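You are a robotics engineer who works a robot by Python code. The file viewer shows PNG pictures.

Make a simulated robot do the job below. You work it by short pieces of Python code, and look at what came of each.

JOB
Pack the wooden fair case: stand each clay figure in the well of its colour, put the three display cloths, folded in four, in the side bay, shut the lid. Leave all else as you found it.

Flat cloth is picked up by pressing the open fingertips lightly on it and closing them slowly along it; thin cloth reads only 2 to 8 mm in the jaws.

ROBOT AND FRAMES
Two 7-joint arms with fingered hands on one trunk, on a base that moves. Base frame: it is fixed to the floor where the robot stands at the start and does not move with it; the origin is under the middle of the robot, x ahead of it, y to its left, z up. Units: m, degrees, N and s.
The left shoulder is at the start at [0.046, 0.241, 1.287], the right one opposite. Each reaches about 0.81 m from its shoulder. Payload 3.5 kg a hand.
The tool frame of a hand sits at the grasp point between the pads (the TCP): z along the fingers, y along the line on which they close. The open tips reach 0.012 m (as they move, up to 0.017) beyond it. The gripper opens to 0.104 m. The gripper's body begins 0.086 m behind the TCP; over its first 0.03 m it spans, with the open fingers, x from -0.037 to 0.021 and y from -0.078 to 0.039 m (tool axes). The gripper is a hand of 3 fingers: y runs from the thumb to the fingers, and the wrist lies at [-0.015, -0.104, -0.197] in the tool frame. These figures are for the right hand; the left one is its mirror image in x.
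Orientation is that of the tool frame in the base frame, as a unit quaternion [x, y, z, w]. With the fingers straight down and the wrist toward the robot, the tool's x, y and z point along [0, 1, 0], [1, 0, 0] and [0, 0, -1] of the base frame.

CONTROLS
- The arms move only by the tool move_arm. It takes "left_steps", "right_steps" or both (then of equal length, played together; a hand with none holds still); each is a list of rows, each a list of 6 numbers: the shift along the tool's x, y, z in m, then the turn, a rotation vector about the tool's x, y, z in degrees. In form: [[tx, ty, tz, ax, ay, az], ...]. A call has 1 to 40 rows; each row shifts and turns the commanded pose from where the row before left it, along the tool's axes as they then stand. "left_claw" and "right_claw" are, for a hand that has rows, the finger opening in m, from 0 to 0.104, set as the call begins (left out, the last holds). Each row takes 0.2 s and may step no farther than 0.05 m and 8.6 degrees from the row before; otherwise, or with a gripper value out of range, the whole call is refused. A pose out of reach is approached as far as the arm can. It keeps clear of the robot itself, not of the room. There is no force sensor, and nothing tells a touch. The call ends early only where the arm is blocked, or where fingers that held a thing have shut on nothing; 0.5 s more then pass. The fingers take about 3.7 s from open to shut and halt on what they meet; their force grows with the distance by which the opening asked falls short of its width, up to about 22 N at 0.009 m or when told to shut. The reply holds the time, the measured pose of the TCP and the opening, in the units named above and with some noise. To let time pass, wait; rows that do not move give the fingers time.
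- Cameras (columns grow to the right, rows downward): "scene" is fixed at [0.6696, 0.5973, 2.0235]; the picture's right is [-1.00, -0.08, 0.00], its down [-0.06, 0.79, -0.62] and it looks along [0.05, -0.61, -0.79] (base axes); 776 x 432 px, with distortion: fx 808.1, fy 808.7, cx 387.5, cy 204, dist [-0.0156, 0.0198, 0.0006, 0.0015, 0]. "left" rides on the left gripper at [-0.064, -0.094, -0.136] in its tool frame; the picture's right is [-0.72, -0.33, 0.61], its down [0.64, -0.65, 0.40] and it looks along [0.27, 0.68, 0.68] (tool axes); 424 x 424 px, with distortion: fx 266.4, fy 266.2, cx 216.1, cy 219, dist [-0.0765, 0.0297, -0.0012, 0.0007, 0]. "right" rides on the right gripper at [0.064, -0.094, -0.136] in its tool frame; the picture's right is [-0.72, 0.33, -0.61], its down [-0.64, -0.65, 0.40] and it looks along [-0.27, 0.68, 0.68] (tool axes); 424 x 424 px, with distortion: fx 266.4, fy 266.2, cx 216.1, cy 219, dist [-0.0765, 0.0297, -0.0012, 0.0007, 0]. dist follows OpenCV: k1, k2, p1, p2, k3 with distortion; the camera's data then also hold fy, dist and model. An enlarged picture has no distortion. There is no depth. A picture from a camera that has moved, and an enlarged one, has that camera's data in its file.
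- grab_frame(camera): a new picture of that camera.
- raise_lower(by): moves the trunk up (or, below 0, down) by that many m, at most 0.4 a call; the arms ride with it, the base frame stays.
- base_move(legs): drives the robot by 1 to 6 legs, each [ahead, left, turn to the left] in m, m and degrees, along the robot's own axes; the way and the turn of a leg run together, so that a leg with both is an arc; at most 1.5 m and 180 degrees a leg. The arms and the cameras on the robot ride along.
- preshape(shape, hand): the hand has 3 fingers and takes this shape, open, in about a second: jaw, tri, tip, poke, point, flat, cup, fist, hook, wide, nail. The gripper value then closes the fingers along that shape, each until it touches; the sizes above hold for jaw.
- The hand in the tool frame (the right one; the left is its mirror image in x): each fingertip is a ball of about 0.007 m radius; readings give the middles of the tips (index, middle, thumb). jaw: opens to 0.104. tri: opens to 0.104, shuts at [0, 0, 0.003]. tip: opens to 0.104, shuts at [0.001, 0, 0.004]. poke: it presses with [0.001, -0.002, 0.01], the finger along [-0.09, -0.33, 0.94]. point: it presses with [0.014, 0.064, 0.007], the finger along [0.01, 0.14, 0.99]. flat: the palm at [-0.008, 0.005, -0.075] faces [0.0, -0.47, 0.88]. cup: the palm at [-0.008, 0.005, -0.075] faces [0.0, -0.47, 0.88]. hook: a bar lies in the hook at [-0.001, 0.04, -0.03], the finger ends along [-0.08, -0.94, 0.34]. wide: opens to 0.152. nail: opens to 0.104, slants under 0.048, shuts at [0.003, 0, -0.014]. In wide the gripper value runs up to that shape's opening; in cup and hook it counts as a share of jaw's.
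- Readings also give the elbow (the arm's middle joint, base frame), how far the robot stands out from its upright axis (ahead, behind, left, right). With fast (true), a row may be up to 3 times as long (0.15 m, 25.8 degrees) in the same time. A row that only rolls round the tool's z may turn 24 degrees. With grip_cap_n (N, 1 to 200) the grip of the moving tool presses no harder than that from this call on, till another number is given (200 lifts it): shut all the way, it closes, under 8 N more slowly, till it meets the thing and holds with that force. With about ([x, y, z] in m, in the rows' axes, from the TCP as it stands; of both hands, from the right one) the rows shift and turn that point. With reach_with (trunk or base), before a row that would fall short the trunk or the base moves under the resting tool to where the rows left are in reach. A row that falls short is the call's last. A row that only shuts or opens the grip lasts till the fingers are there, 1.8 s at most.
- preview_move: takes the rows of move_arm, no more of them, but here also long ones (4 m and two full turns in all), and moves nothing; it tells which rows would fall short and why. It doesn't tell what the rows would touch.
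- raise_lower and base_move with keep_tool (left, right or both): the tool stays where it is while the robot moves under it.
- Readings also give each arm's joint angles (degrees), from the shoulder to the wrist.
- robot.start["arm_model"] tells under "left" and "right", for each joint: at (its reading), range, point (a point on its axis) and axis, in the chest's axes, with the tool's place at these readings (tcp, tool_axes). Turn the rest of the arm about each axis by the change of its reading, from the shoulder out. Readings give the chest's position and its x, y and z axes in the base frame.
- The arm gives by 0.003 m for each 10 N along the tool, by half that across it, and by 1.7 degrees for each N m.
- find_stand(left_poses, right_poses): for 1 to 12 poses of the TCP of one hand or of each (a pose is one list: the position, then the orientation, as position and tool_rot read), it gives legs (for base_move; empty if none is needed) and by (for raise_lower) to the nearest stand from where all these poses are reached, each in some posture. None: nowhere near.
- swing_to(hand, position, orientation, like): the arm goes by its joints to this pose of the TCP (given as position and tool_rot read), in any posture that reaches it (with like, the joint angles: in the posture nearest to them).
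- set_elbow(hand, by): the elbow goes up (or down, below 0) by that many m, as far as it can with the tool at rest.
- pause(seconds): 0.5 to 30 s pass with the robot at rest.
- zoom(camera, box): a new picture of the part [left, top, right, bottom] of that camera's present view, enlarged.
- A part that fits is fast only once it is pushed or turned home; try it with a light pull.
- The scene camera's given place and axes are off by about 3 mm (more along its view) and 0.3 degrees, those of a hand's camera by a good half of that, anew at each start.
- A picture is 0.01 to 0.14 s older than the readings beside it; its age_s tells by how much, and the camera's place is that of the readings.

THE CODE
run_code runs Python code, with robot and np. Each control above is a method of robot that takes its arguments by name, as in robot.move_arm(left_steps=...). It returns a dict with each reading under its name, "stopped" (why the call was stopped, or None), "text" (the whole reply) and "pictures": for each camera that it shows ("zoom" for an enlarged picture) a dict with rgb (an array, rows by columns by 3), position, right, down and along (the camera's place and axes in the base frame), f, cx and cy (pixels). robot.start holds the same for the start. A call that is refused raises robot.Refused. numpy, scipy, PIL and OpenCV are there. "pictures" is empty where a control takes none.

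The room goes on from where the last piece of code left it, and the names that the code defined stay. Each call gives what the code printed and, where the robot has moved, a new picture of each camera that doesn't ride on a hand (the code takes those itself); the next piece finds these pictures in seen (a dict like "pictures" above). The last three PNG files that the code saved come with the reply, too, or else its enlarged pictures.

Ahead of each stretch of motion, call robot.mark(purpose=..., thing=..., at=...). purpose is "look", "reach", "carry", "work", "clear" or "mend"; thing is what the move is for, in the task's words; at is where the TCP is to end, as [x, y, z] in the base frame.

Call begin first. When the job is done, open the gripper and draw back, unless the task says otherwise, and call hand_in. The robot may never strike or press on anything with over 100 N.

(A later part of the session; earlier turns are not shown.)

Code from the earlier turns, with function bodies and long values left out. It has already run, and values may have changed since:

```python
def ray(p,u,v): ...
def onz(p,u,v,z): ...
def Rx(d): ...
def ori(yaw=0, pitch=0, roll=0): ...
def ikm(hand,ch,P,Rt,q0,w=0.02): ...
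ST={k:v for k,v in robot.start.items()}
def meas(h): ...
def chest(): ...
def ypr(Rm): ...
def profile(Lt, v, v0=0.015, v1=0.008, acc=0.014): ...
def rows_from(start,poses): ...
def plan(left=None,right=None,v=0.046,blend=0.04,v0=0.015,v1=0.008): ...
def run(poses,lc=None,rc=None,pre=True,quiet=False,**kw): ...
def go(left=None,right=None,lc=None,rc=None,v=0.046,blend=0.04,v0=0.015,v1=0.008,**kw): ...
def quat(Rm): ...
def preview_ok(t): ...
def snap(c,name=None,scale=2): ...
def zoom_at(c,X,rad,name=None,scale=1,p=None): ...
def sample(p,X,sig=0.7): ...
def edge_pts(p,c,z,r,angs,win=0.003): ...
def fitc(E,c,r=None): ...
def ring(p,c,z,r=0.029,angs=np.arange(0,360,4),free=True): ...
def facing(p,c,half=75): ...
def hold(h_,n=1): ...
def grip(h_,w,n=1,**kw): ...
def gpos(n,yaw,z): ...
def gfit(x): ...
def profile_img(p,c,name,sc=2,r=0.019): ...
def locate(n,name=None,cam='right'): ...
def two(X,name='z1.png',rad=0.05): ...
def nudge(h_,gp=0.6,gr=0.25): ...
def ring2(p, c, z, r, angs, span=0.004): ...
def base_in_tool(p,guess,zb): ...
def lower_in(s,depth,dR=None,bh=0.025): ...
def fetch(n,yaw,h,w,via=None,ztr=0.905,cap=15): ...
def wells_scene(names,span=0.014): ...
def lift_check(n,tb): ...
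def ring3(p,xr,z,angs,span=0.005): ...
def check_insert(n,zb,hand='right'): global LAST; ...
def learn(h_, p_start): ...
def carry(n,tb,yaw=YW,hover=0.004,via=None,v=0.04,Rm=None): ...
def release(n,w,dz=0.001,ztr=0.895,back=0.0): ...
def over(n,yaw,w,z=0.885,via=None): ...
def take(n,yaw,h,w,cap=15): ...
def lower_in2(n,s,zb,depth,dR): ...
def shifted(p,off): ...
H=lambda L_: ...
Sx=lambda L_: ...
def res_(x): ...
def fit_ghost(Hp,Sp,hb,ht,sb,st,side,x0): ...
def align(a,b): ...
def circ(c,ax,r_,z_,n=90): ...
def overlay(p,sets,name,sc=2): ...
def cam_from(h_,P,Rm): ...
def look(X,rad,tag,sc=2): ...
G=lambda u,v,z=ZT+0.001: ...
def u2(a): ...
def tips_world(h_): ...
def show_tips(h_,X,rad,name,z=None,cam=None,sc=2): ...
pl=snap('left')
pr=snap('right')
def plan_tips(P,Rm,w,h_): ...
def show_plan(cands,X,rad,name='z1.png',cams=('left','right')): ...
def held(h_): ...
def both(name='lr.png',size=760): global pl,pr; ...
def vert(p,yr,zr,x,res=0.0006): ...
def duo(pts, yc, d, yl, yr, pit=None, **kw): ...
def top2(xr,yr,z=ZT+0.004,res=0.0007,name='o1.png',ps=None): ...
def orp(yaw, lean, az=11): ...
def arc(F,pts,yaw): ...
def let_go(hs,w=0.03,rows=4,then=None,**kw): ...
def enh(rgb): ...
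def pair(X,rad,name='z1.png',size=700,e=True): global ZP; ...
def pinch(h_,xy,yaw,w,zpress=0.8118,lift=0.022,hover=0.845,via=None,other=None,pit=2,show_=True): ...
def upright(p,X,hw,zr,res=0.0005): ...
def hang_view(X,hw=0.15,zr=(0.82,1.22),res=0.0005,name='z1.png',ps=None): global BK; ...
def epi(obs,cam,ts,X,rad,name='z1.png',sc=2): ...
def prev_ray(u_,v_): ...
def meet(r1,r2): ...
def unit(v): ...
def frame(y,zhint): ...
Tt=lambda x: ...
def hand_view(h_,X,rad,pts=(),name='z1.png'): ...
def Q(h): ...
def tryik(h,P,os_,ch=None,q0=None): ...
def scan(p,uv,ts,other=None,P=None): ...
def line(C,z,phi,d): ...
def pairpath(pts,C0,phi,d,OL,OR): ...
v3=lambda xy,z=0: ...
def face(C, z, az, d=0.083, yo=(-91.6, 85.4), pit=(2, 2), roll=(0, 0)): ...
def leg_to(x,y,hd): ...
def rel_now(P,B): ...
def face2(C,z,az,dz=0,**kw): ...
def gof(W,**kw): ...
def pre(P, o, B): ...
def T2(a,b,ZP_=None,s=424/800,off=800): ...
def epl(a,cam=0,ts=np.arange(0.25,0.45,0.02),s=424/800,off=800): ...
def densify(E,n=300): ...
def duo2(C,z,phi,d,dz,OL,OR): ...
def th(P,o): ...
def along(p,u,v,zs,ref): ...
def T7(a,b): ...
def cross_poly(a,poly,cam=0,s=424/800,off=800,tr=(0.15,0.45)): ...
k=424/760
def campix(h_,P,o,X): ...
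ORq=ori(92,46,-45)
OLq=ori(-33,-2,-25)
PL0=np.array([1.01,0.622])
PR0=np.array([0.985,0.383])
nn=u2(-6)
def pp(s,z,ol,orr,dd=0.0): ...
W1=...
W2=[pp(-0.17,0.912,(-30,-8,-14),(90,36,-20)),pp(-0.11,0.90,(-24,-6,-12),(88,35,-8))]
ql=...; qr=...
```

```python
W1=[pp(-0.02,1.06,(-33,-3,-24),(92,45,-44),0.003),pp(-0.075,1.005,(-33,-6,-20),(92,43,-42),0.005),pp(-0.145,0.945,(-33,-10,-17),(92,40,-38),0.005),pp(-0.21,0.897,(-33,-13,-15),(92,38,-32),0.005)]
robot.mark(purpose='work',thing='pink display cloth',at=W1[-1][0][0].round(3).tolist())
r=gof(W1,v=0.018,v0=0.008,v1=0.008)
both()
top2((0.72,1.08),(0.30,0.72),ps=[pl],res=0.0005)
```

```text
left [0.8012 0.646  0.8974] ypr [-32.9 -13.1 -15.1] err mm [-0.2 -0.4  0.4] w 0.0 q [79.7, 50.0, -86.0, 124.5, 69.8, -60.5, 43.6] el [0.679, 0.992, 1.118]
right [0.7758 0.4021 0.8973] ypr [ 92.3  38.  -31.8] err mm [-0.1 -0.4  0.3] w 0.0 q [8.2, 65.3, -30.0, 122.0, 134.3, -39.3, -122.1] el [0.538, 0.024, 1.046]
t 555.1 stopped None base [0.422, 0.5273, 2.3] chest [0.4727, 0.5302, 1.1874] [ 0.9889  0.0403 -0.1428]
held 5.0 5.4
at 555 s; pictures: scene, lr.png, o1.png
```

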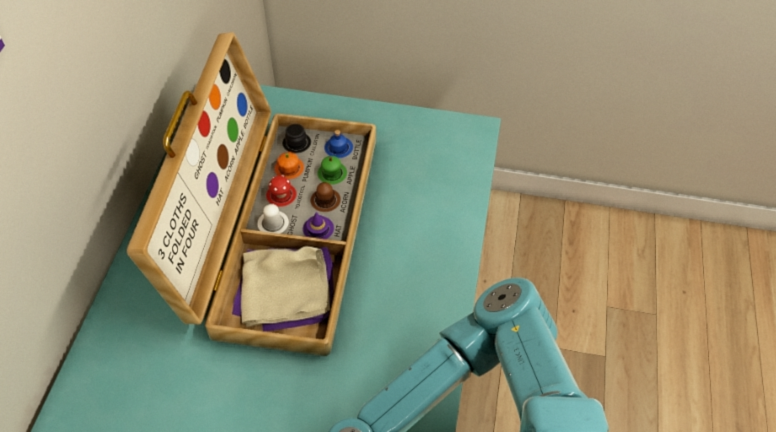

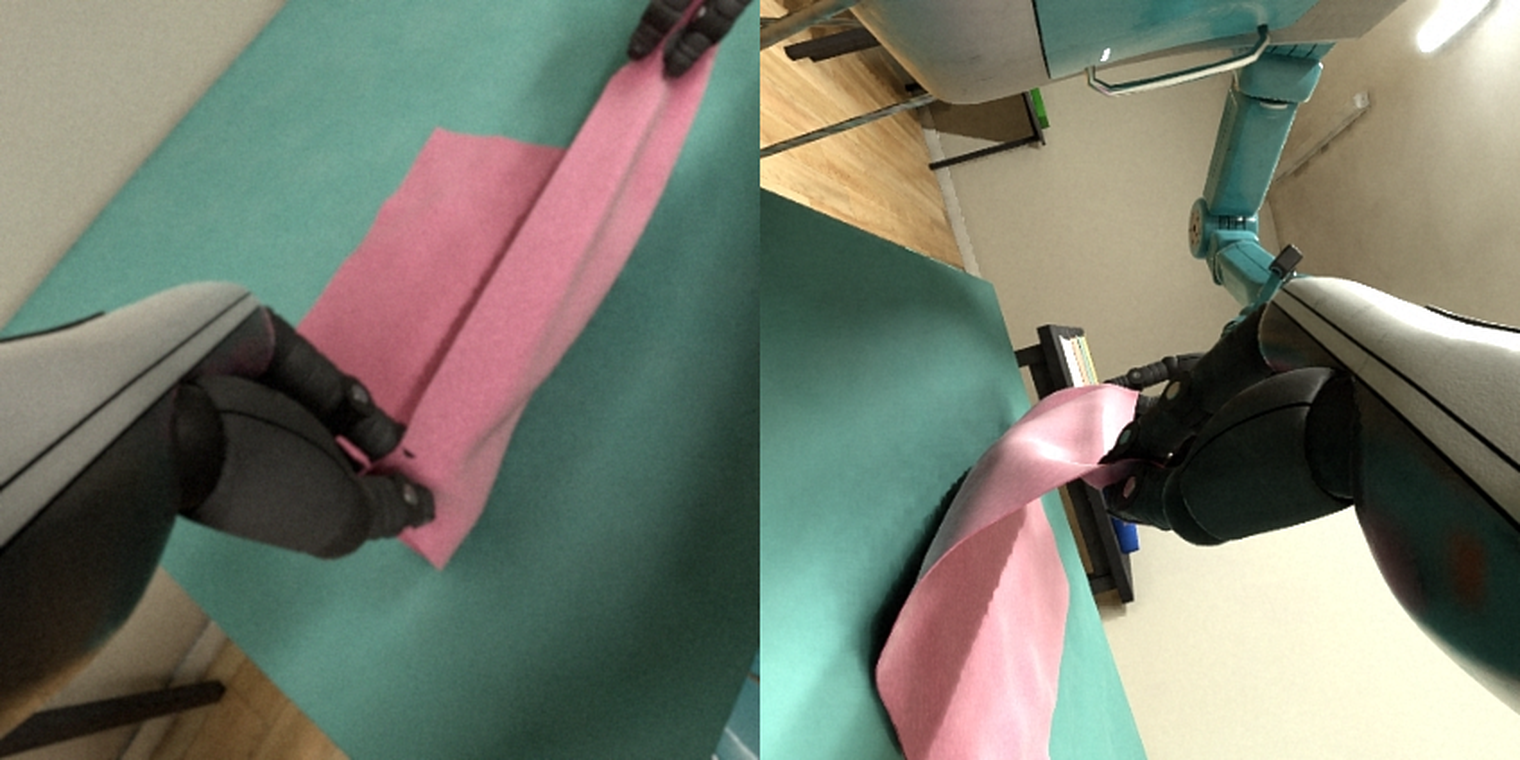

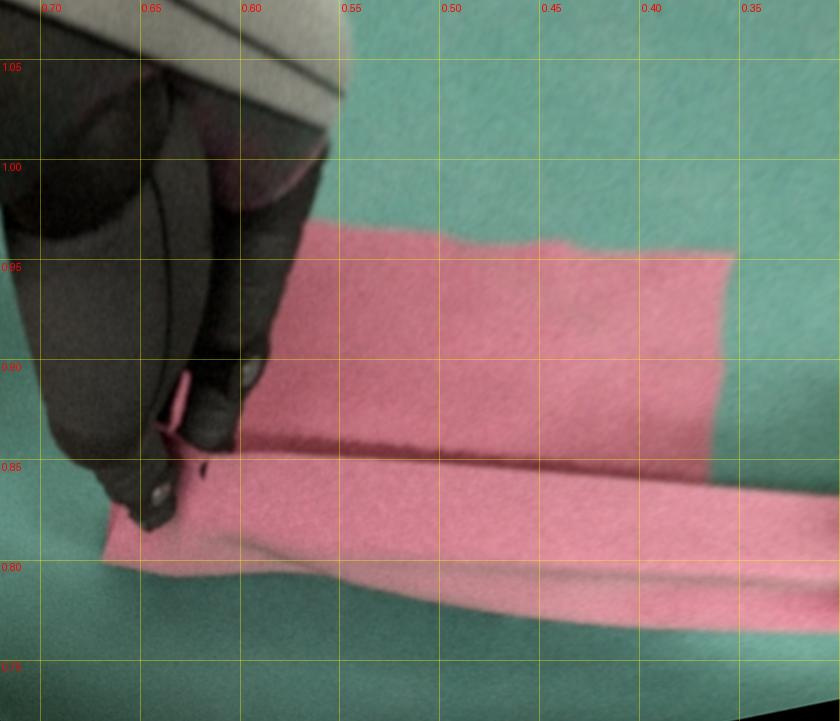

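```python
W2=[((np.r_[0.835,0.640,0.909],ori(-28,-10,-14)),(np.r_[0.815,0.397,0.909],ori(90,37,-20))),
    ((np.r_[0.885,0.633,0.888],ori(-20,-10,-12)),(np.r_[0.872,0.390,0.888],ori(87,36,-6))),
    ((np.r_[0.908,0.629,0.858],ori(-14,-12,-10)),(np.r_[0.90,0.386,0.858],ori(85,36,0)))]
robot.mark(purpose='work',thing='pink display cloth',at=[0.921,0.627,0.829])
r=gof(W2,v=0.014,v0=0.008,v1=0.006,blend=0.03)
both()
top2((0.74,1.06),(0.30,0.70),res=0.0005)
```

```text
left [0.9079 0.6293 0.8579] ypr [-13.9 -11.8  -9.9] err mm [-0.1  0.3 -0.1] w 0.0 q [78.4, 36.1, -87.0, 103.9, 56.7, -63.0, 58.6] el [0.722, 0.936, 1.097]
right [0.8999 0.3855 0.8588] ypr [84.9 35.9 -0.3] err mm [-0.1 -0.5  0.8] w 0.0 q [39.5, 48.0, -44.7, 84.7, 129.9, -58.0, -88.5] el [0.641, 0.085, 1.01]
t 558.6 stopped None base [0.422, 0.5273, 2.3] chest [0.4726, 0.5302, 1.1874] [ 0.989   0.0403 -0.1426]
held 5.0 5.2
at 559 s; pictures: scene, lr.png, o1.png
```

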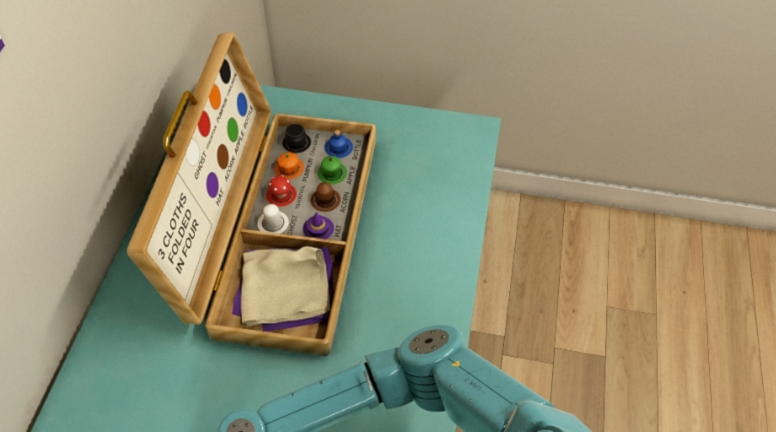

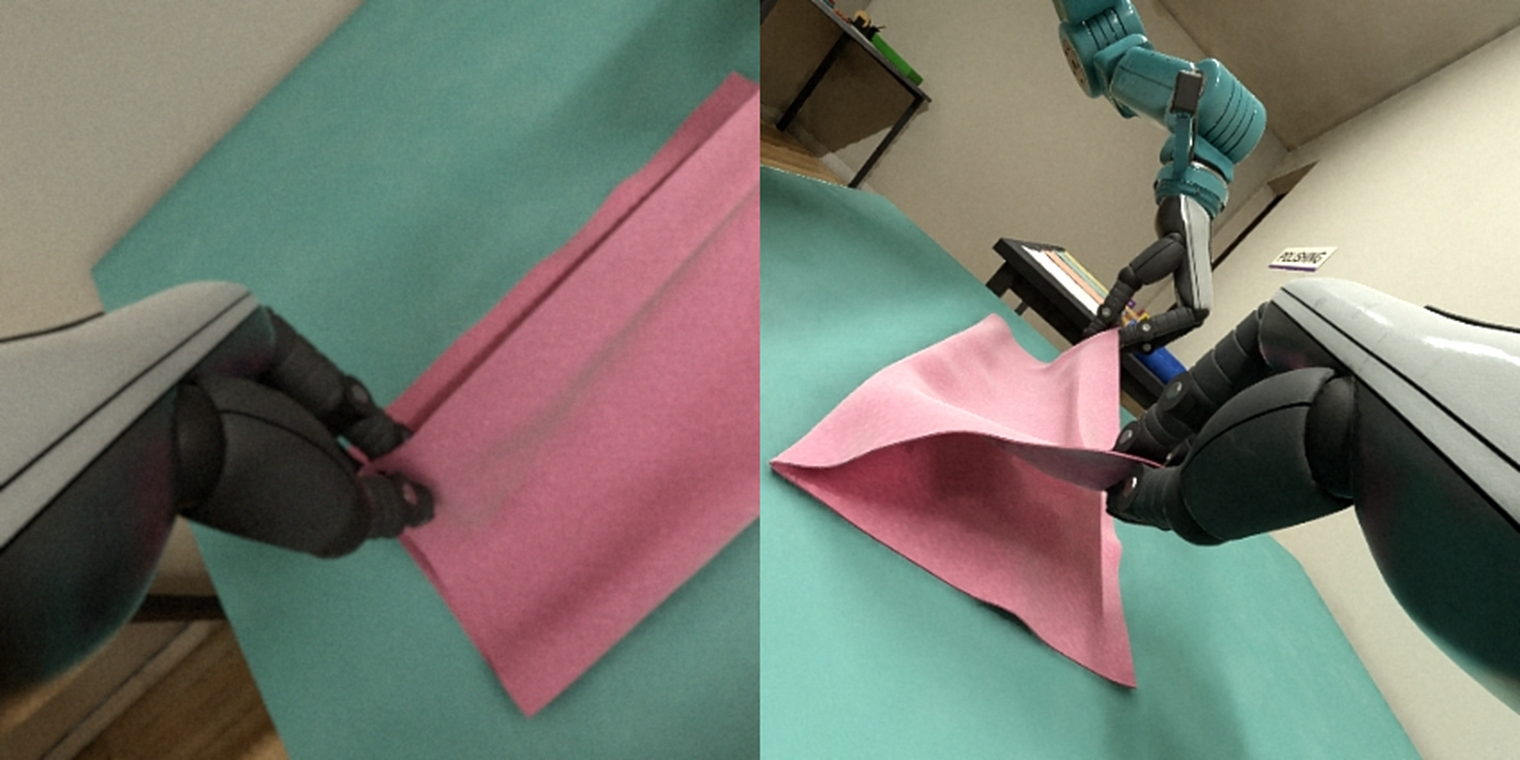

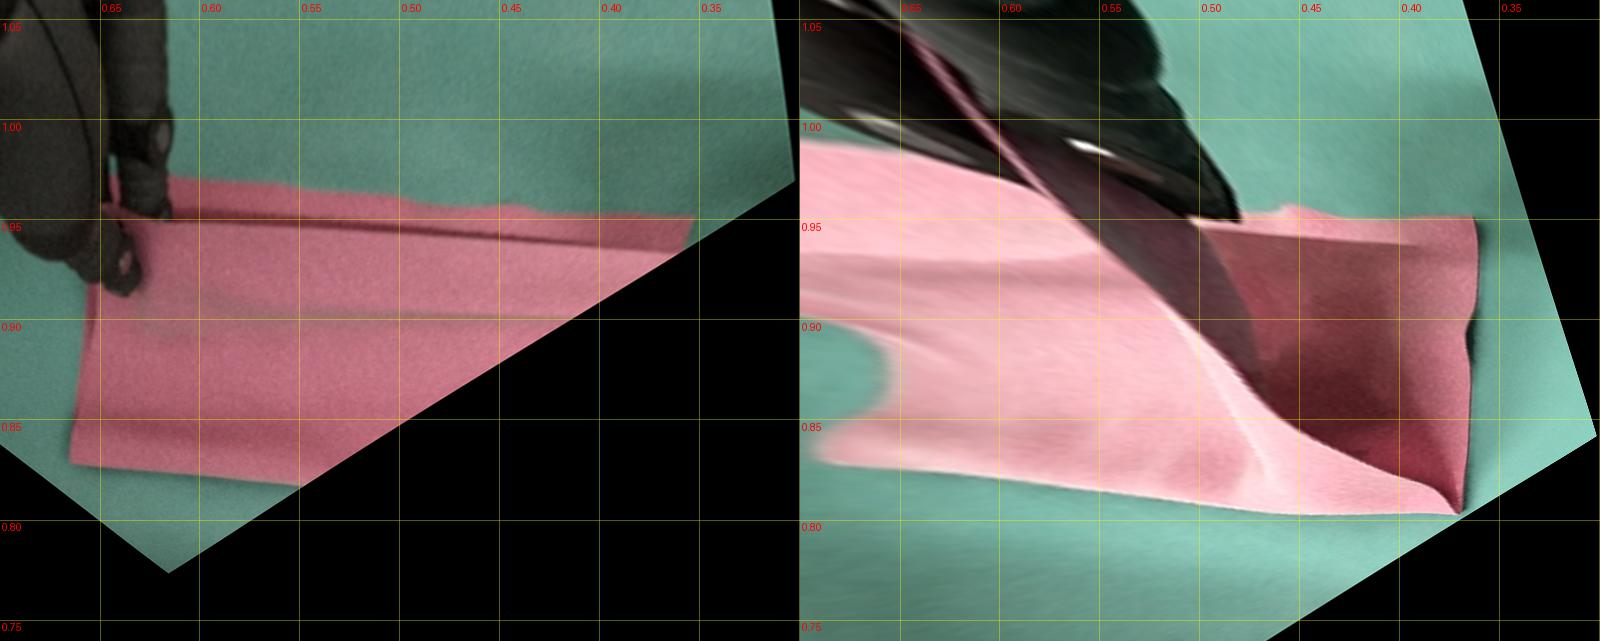

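```python
OLf=ori(-10,-12,-8); ORf=ori(85,38,0)
r=gof([((np.r_[0.925,0.627,0.829],OLf),(np.r_[0.920,0.382,0.832],ORf))],v=0.01,v0=0.006,v1=0.004)
robot.mark(purpose='clear',thing='pink display cloth',at=[0.93,0.62,0.90])
ps=plan(left=[(np.r_[0.942,0.642,0.838],OLf),(np.r_[0.95,0.645,0.865],OLf),(np.r_[0.95,0.60,0.90],ori(-45,0,-3))],
        right=[(np.r_[0.920,0.362,0.834],ORf),(np.r_[0.917,0.340,0.846],ORf),(np.r_[0.89,0.37,0.90],ori(80,15,0))],v=0.016,blend=0.012,v0=0.006,v1=0.01)
ps={h_:hold(h_,6)+ps[h_] for h_ in ps}
r=run(ps,lc=0.045,rc=0.034)
both()
top2((0.74,1.06),(0.30,0.70),res=0.0005)
```

```text
left [0.9248 0.6272 0.8289] ypr [ -9.8 -12.1  -8.2] err mm [-0.2  0.2 -0.1] w 0.0 q [77.3, 32.2, -89.5, 97.7, 53.1, -61.9, 62.0] el [0.73, 0.918, 1.087]
right [0.92   0.3815 0.8325] ypr [85.1 37.8  0.1] err mm [ 0.  -0.5  0.5] w 0.0 q [40.9, 42.0, -43.9, 72.2, 131.1, -64.0, -95.1] el [0.655, 0.11, 0.995]
t 560.0 stopped None base [0.422, 0.5272, 2.3] chest [0.4729, 0.5301, 1.1868] [ 0.9889  0.0403 -0.1432]
held 5.0 5.2
left [0.9504 0.5999 0.9002] ypr [-44.6  -0.1  -2.8] err mm [ 0.4 -0.1  0.2] w 0.0458 q [84.2, 33.0, -87.4, 97.1, 67.2, -50.7, 22.3] el [0.738, 0.922, 1.12]
right [0.8896 0.3689 0.8999] ypr [79.9 15.  -0.1] err mm [-0.4 -1.1 -0.1] w 0.0346 q [54.9, 58.7, -56.7, 104.5, 106.7, -51.8, -51.9] el [0.652, 0.051, 1.073]
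t 566.1 stopped None base [0.422, 0.5272, 2.3] chest [0.4729, 0.5301, 1.1865] [ 0.9888  0.0403 -0.1434]
at 566 s; pictures: scene, lr.png, o1.png
```

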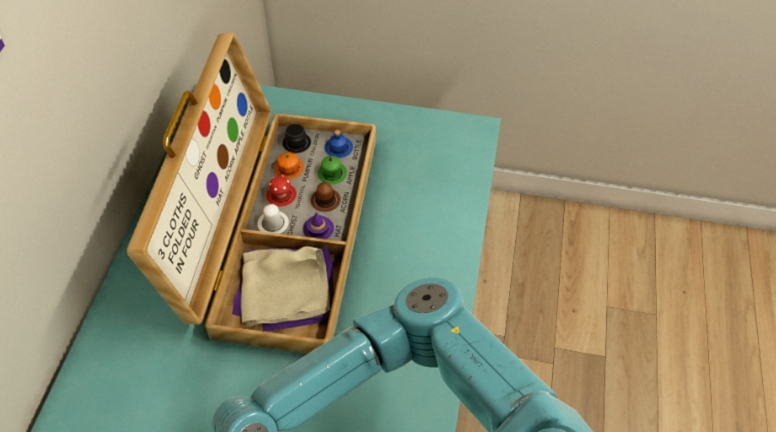

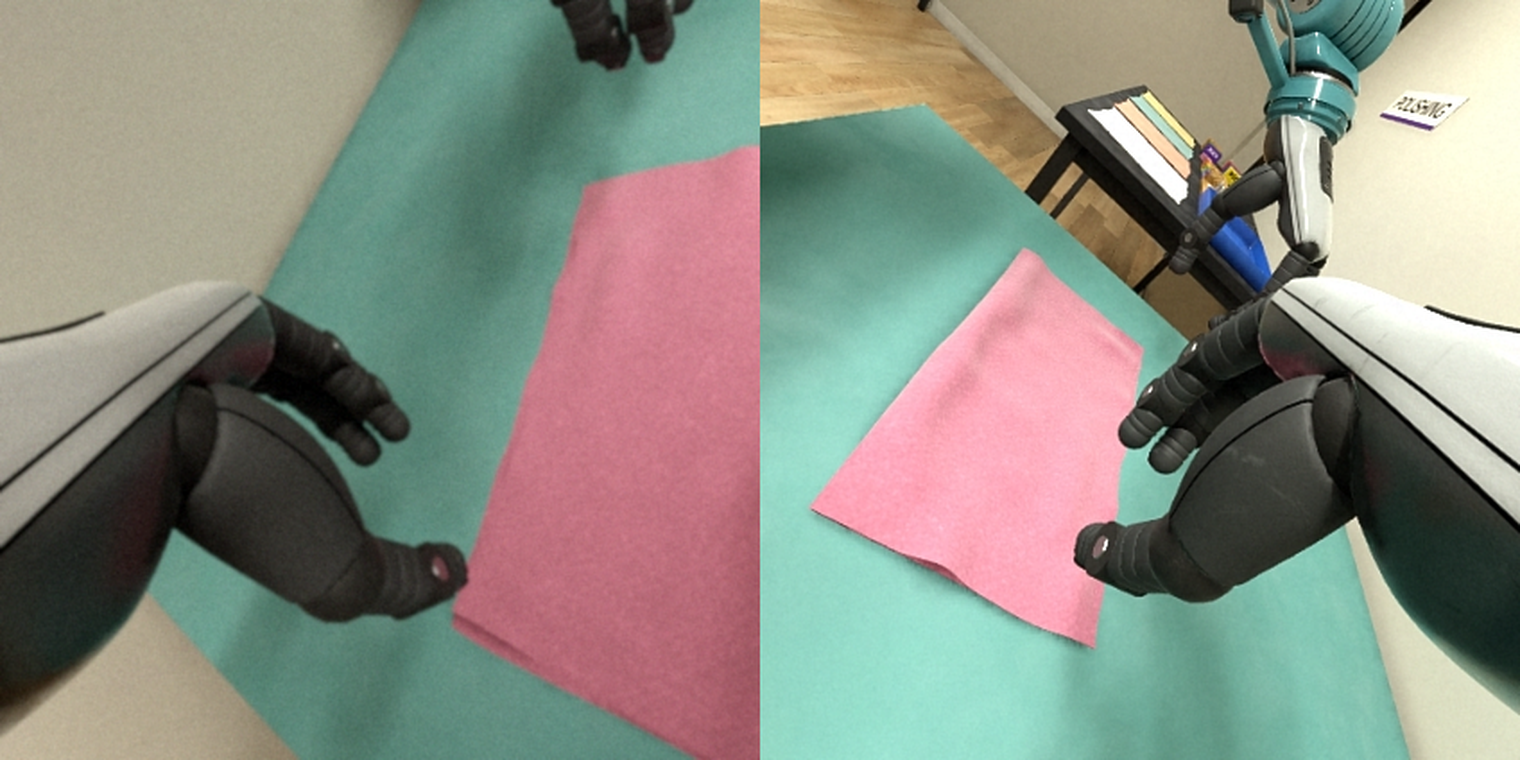

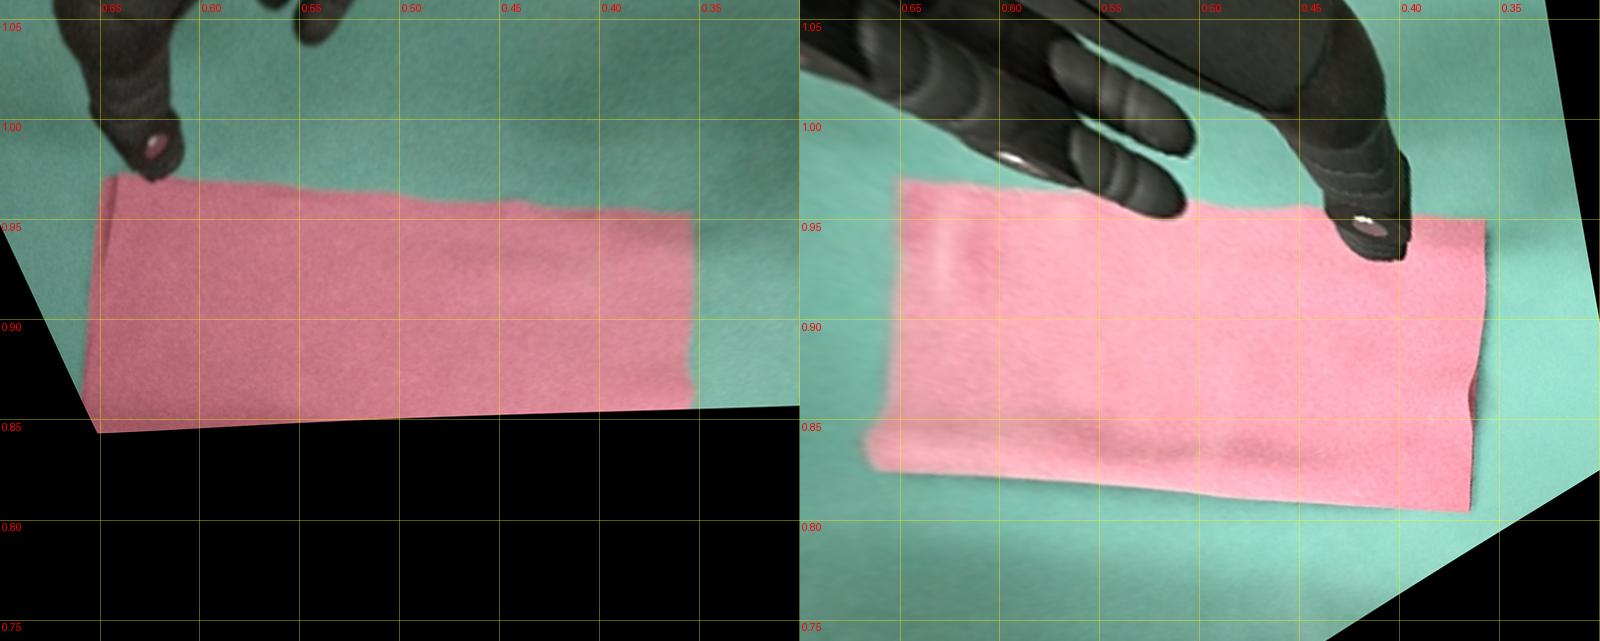

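```python
PA=np.array([0.9465,0.498]); PB=np.array([0.8365,0.5155]); OA=ori(-94,2); OB=ori(86,2)
tryik('left',np.r_[PA,0.8125],[OA]); tryik('right',np.r_[PB,0.8125],[OB])
robot.mark(purpose='reach',thing='pink display cloth',at=[0.9465,0.498,0.8126])
r=go(left=[(np.r_[0.95,0.53,0.89],ori(-85,2)),(np.r_[PA,0.85],OA)],right=[(np.r_[0.84,0.47,0.89],ori(85,4)),(np.r_[PB,0.85],OB)],lc=0.072,rc=0.06,v=0.03)
nudge('left');nudge('right')
both()
top2((0.76,1.02),(0.33,0.69),res=0.0005)
```

```text
l [0.946 0.498 0.812] [-94.   2.   0.] [ 72.   6. -78.  54.  97. -59. -61.] e 0.0 m 29 el [0.76 0.78 1.06]
r [0.836 0.516 0.812] [86.  2.  0.] [ 55.  33. -70. 104.  69. -56. -24.] e 0.0 m 40 el [0.71 0.16 1.01]
left [0.9471 0.4983 0.8498] ypr [-93.7   2.1  -0. ] err mm [ 0.6  0.3 -0.2] w 0.0695 q [77.5, 8.1, -81.6, 59.4, 101.3, -58.6, -55.8] el [0.766, 0.797, 1.082]
right [0.8366 0.5153 0.85  ] ypr [86.1  2.3 -0. ] err mm [ 0.1 -0.2  0. ] w 0.0596 q [62.1, 35.0, -72.8, 108.4, 73.1, -56.6, -19.3] el [0.726, 0.149, 1.037]
t 568.8 stopped None base [0.422, 0.5272, 2.3] chest [0.4727, 0.5302, 1.1873] [ 0.9889  0.0403 -0.1428]
at 569 s; pictures: scene, lr.png, o1.png
```

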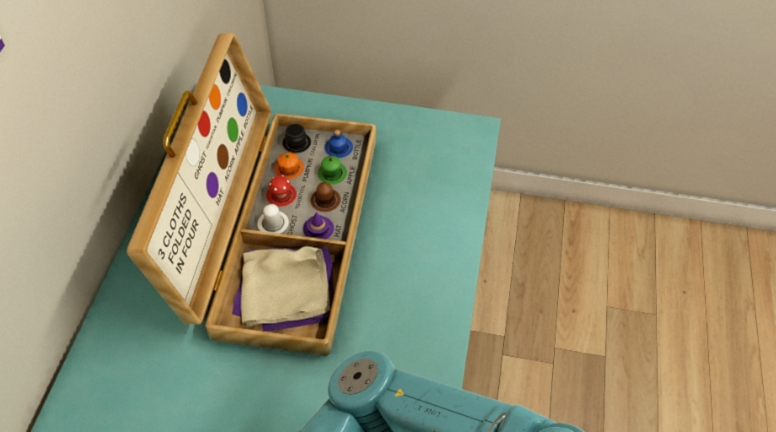

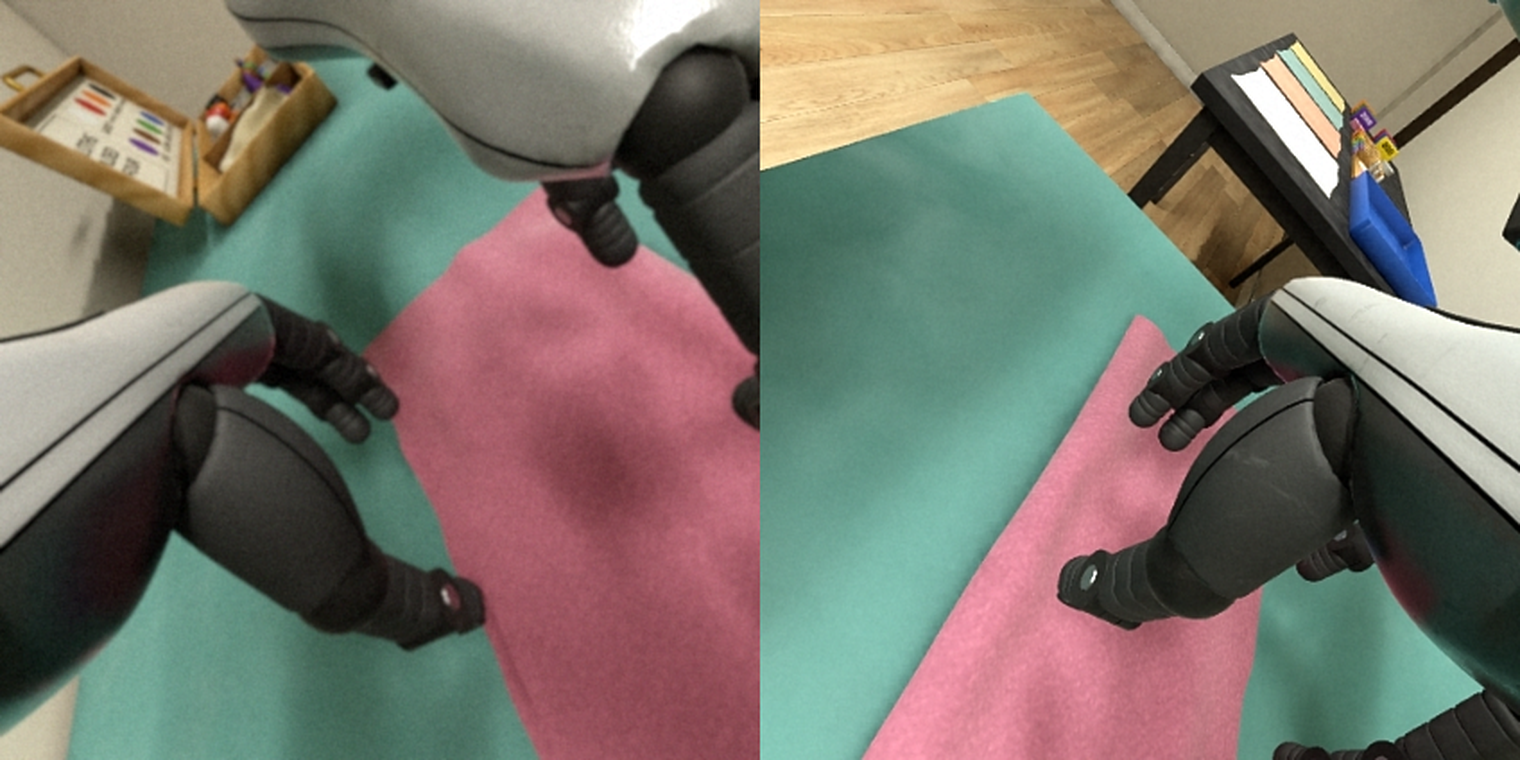

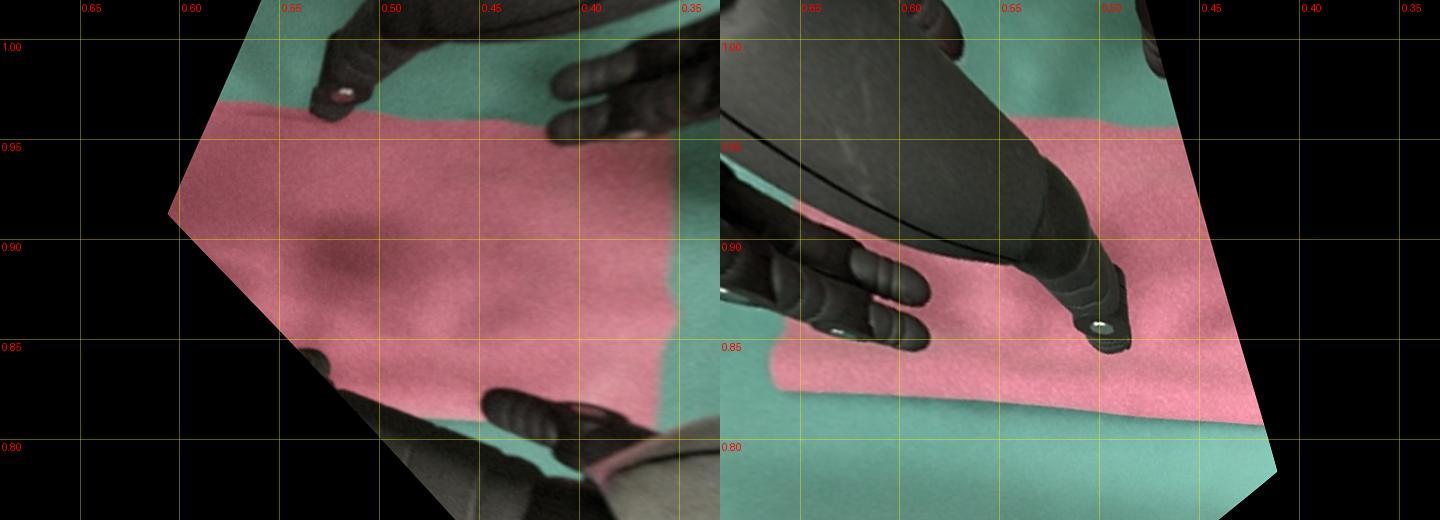

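```python
PA=np.array([0.9475,0.498])
r=go(left=[(np.r_[PA,0.8126],OA)],right=[(np.r_[PB,0.8126],OB)],v=0.014,v1=0.004)
r=run(dict(left=hold('left'),right=hold('right')),lc=0,rc=0,pre=False,grip_cap_n=22)
if max(ST['left_gripper_width'],ST['right_gripper_width'])>0.012: r=run(dict(left=hold('left'),right=hold('right')),lc=0,rc=0,pre=False,quiet=True)
print(held('left'),held('right'))
both('a.png')
robot.mark(purpose='work',thing='pink display cloth',at=[0.946,0.501,0.84])
r=go(left=[(np.r_[PA+[-0.001,0.002],0.838],OA)],right=[(np.r_[PB+[0.001,-0.002],0.838],OB)],v=0.008,v0=0.005,v1=0.005)
print(held('left'),held('right'))
both()
pair(np.array([0.95,0.50,0.825]),0.07)
```

```text
left [0.9476 0.4982 0.8137] ypr [-93.6   2.1  -0.1] err mm [0.1 0.2 1.1] w 0.0696 q [73.8, 5.8, -81.0, 53.7, 100.7, -57.2, -60.9] el [0.76, 0.785, 1.0629]
right [0.8362 0.5142 0.8136] ypr [86.1  1.8 -0.1] err mm [-0.3 -1.3  1. ] w 0.0598 q [58.8, 34.1, -74.3, 104.5, 71.0, -53.5, -22.5] el [0.718, 0.153, 1.022]
t 569.9 stopped None base [0.422, 0.5272, 2.3] chest [0.4724, 0.5301, 1.1875] [ 0.989   0.0403 -0.1424]
left [0.9471 0.4985 0.8134] ypr [-93.6   2.1  -0.1] err mm [-0.4  0.5  0.8] w 0.0 q [73.8, 5.9, -81.1, 53.8, 100.6, -57.1, -60.8] el [0.76, 0.785, 1.0629]
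right [0.8367 0.5147 0.8138] ypr [86.2  1.8 -0.2] err mm [ 0.2 -0.8  1.2] w 0.0 q [58.9, 34.0, -74.3, 104.5, 70.9, -53.5, -22.5] el [0.718, 0.154, 1.022]
t 573.4 stopped None base [0.422, 0.5273, 2.3] chest [0.4724, 0.5302, 1.1874] [ 0.989   0.0403 -0.1425]
12.2 15.2
left [0.9468 0.5006 0.8378] ypr [-93.6   2.1  -0.1] err mm [ 0.3  0.6 -0.2] w 0.0 q [76.8, 7.9, -82.7, 58.1, 102.2, -57.4, -57.5] el [0.765, 0.796, 1.078]
right [0.8373 0.5126 0.8386] ypr [86.2  1.8 -0.1] err mm [-0.2 -0.9  0.6] w 0.0 q [60.9, 34.9, -73.0, 107.1, 72.4, -56.1, -20.6] el [0.722, 0.15, 1.032]
t 574.7 stopped None base [0.422, 0.5272, 2.3] chest [0.4724, 0.5302, 1.188] [ 0.989   0.0403 -0.1421]
12.8 15.2
at 575 s; pictures: scene, a.png, lr.png, z1.png
```

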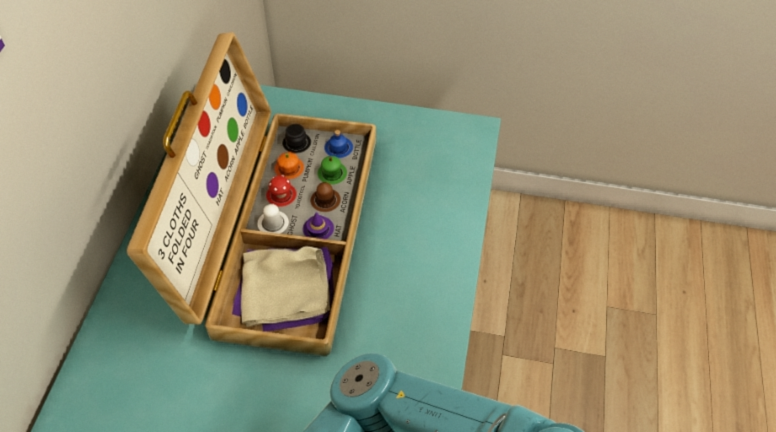

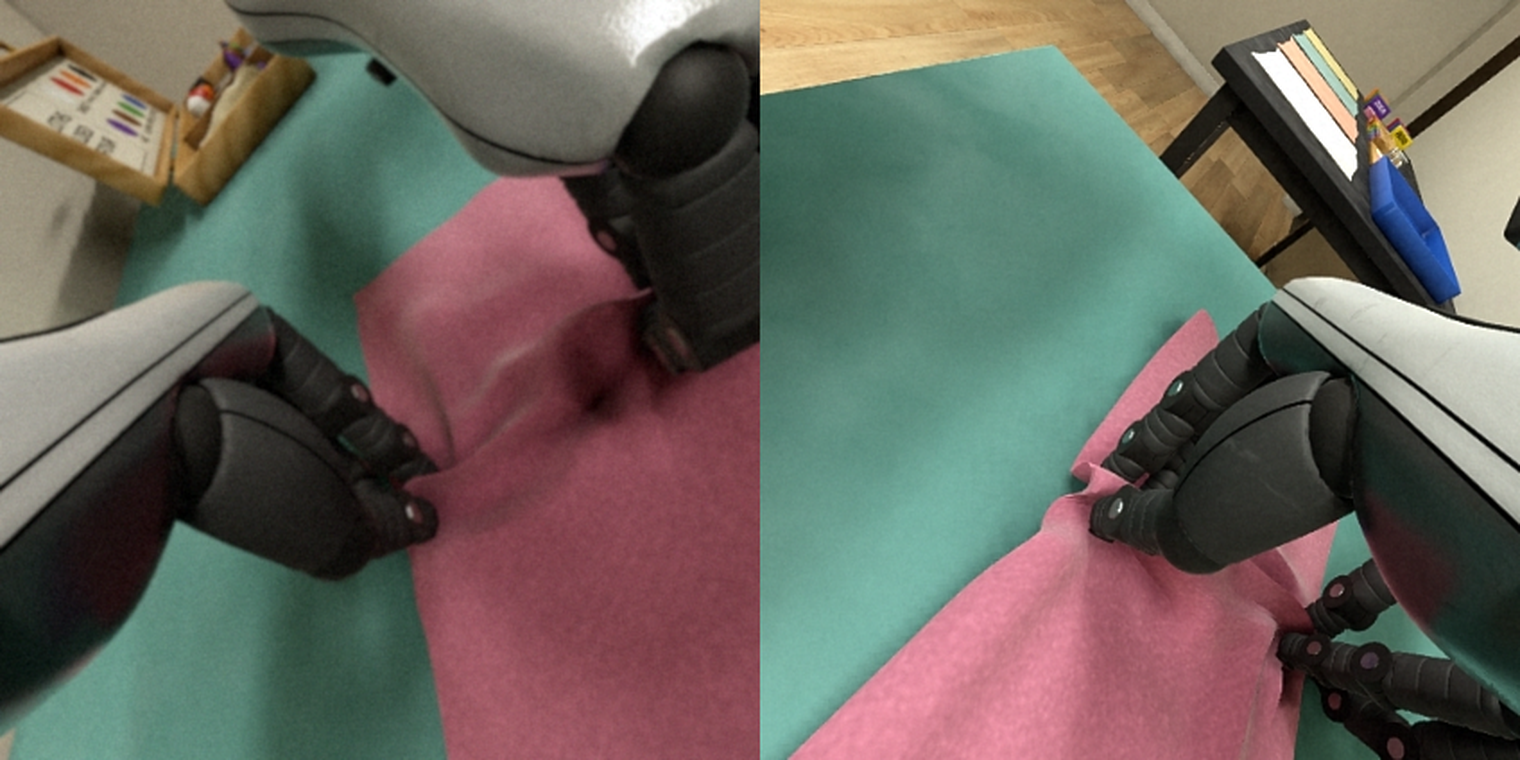

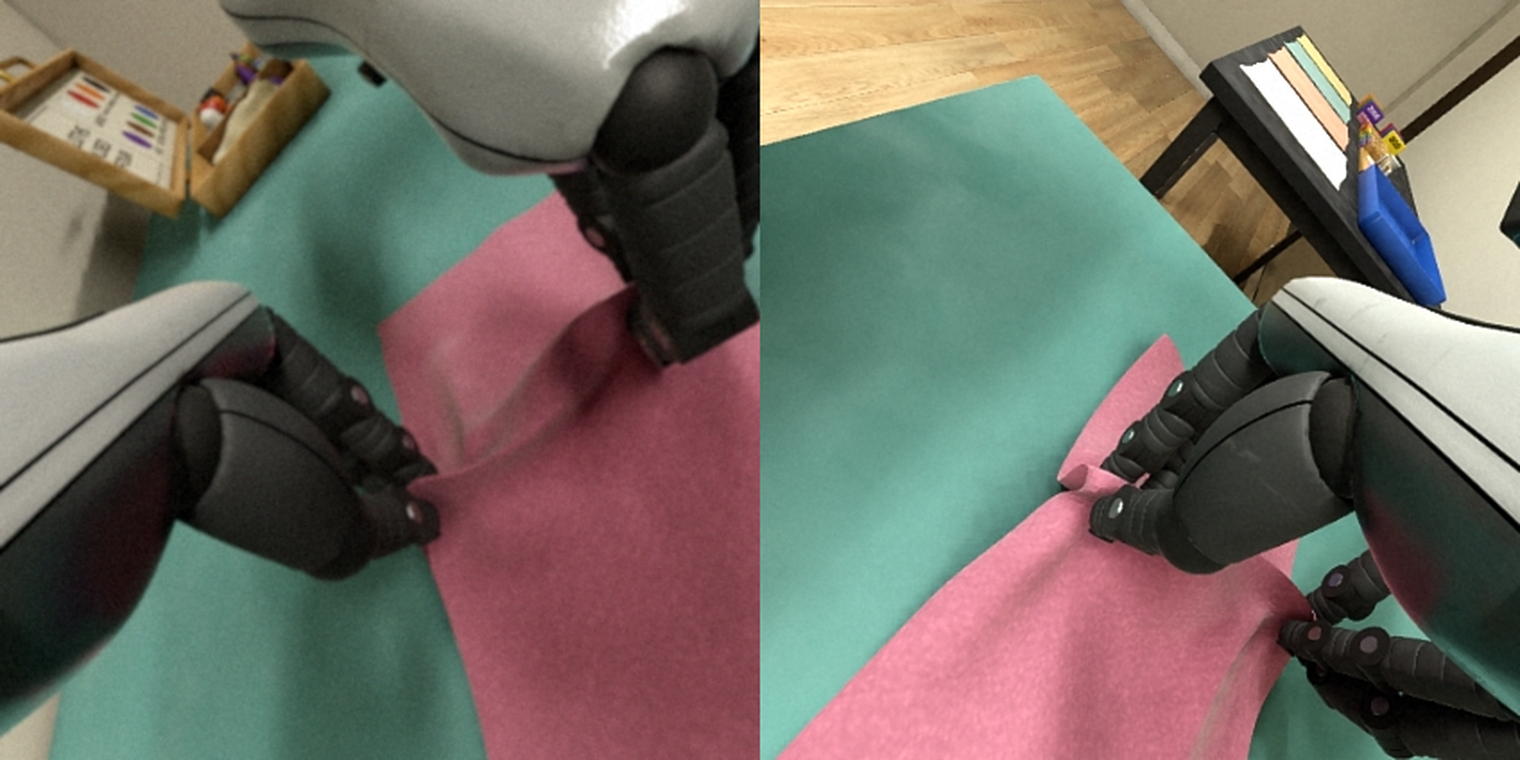

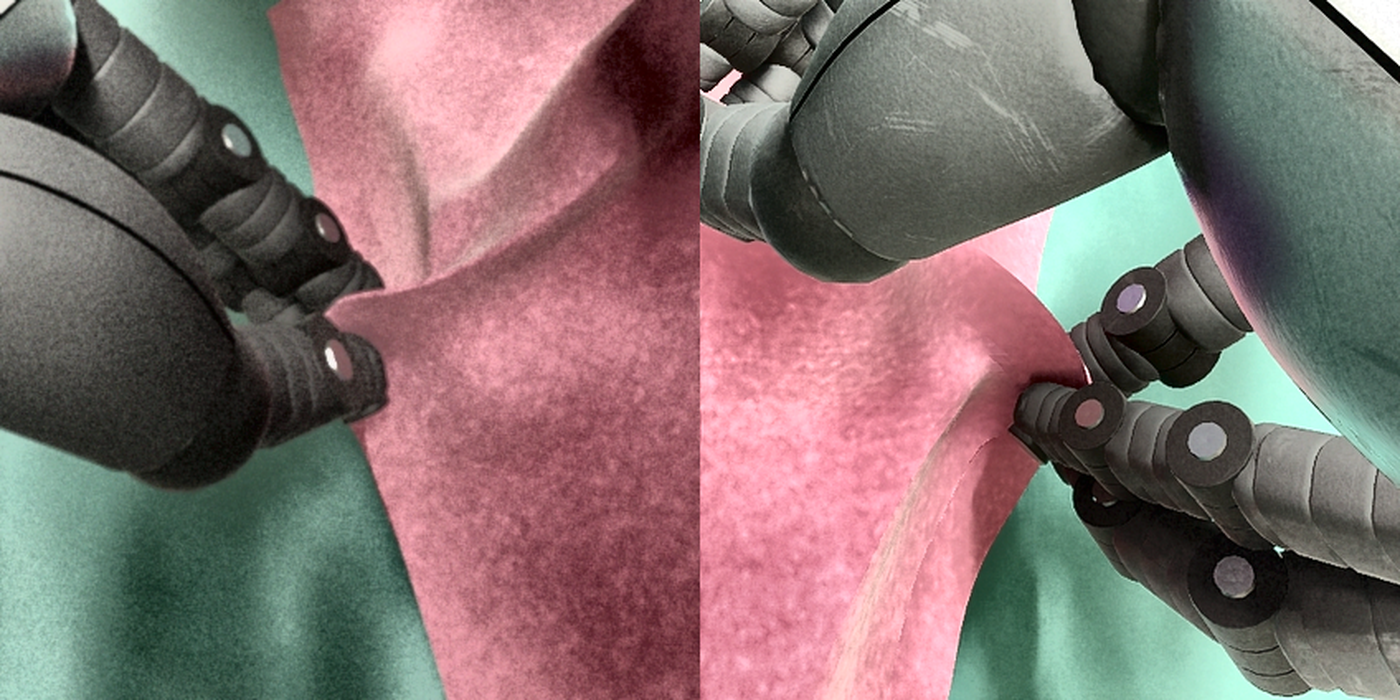

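```python
r=go(left=[(np.r_[0.946,0.503,0.885],OA)],right=[(np.r_[0.838,0.511,0.885],OB)],v=0.011,v0=0.006,v1=0.008)
print(held('left'),held('right'))
both()
pair(np.array([0.93,0.50,0.85]),0.09)
```

```text
left [0.9462 0.5034 0.885 ] ypr [-93.6   2.1  -0.1] err mm [0.2 0.4 0. ] w 0.0 q [80.8, 10.6, -81.0, 64.3, 101.9, -60.5, -51.7] el [0.77, 0.811, 1.099]
right [0.8378 0.5101 0.8848] ypr [86.1  1.8 -0.1] err mm [-0.2 -0.9 -0.2] w 0.0 q [65.0, 36.0, -70.2, 111.4, 75.5, -60.8, -17.0] el [0.731, 0.145, 1.051]
t 576.4 stopped None base [0.422, 0.5272, 2.3] chest [0.4725, 0.5302, 1.1879] [ 0.989   0.0403 -0.1423]
12.8 15.2
at 576 s; pictures: scene, lr.png, z1.png
```

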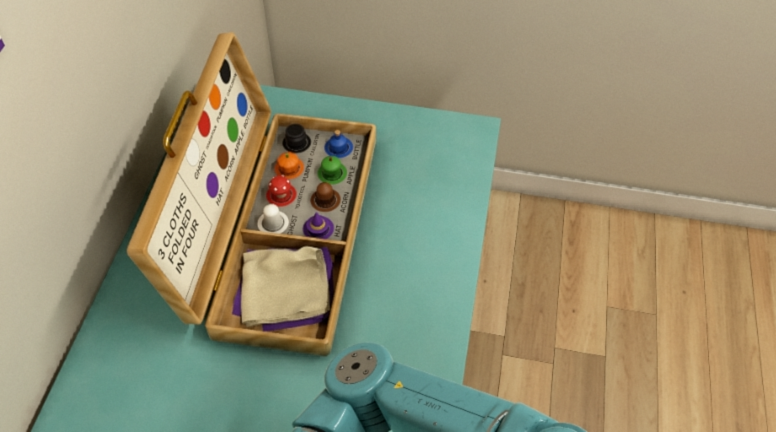

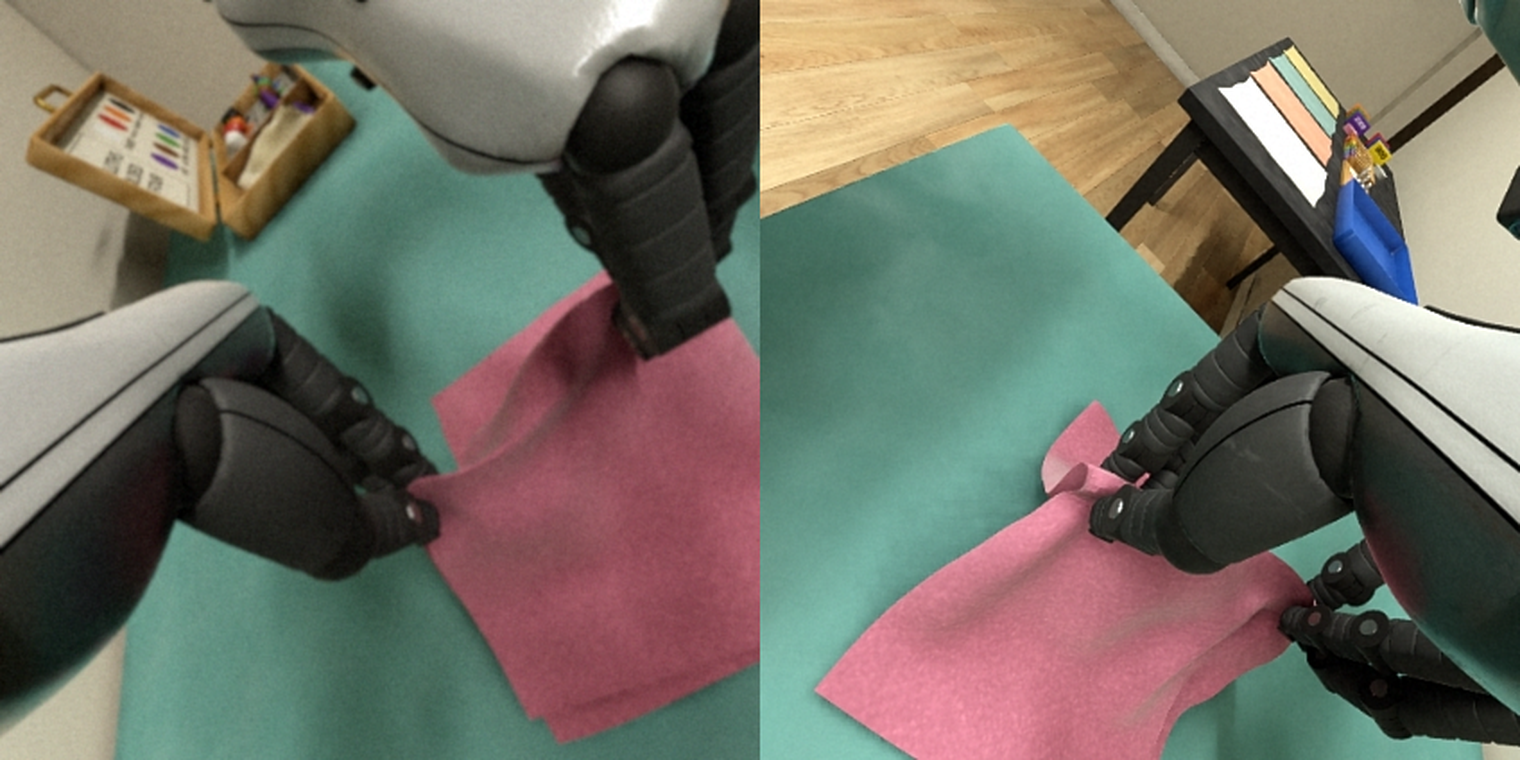

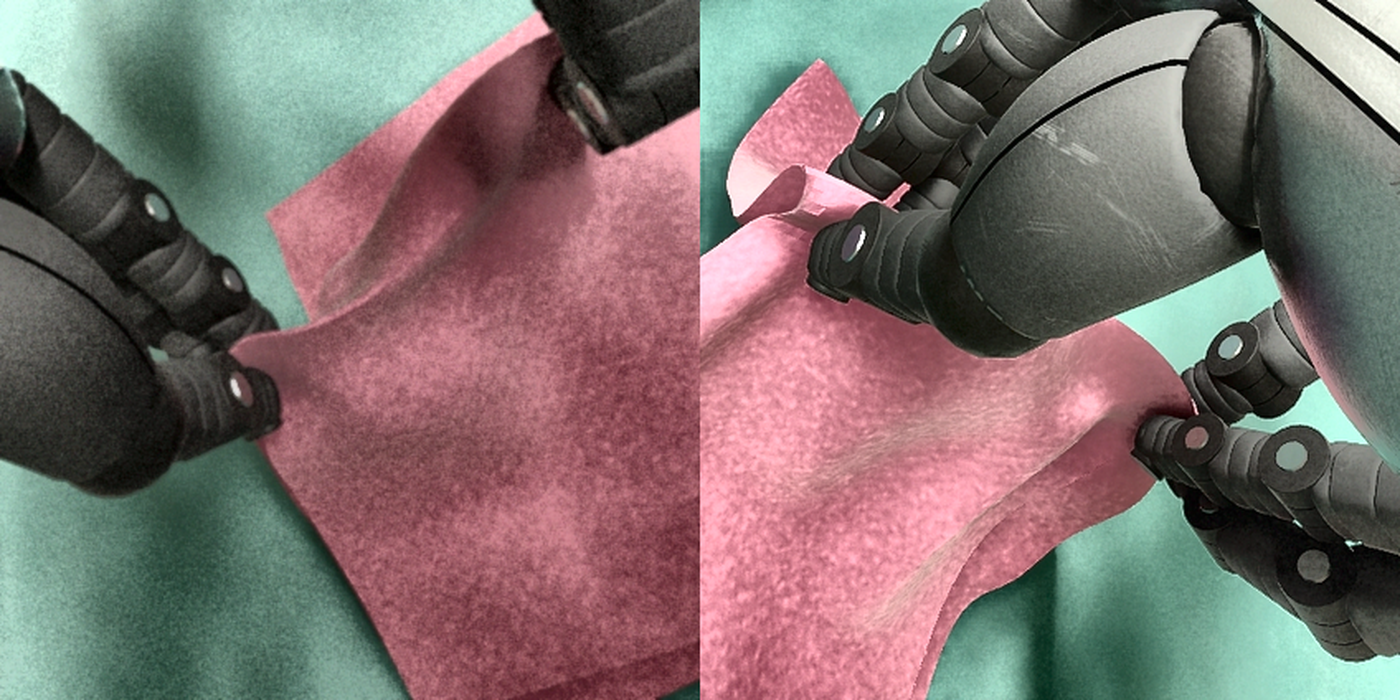

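```python
robot.mark(purpose='carry',thing='pink display cloth',at=[0.97,0.52,0.975])
r=go(left=[(np.r_[0.948,0.505,0.94],OA),(np.r_[0.955,0.51,0.975],ori(-91,2))],right=[(np.r_[0.839,0.512,0.94],OB),(np.r_[0.846,0.511,0.975],ori(89,2))],v=0.016,v0=0.008,v1=0.008)
print(held('left'),held('right'))
both()
pair(np.array([0.90,0.51,0.90]),0.12)
```

```text
left [0.9551 0.5099 0.9748] ypr [-91.1   2.1   0. ] err mm [ 0.1 -0.1 -0.2] w 0.0 q [89.8, 12.7, -78.6, 68.3, 104.7, -65.8, -43.6] el [0.779, 0.822, 1.146]
right [0.8452 0.5104 0.9745] ypr [88.7  1.8 -0.2] err mm [-0.8 -0.6 -0.5] w 0.0 q [75.3, 34.8, -65.2, 112.2, 86.3, -69.4, -15.7] el [0.755, 0.15, 1.094]
t 578.3 stopped None base [0.422, 0.5272, 2.3] chest [0.4727, 0.5301, 1.1874] [ 0.9889  0.0403 -0.1427]
12.8 15.2
at 579 s; pictures: scene, lr.png, z1.png
```

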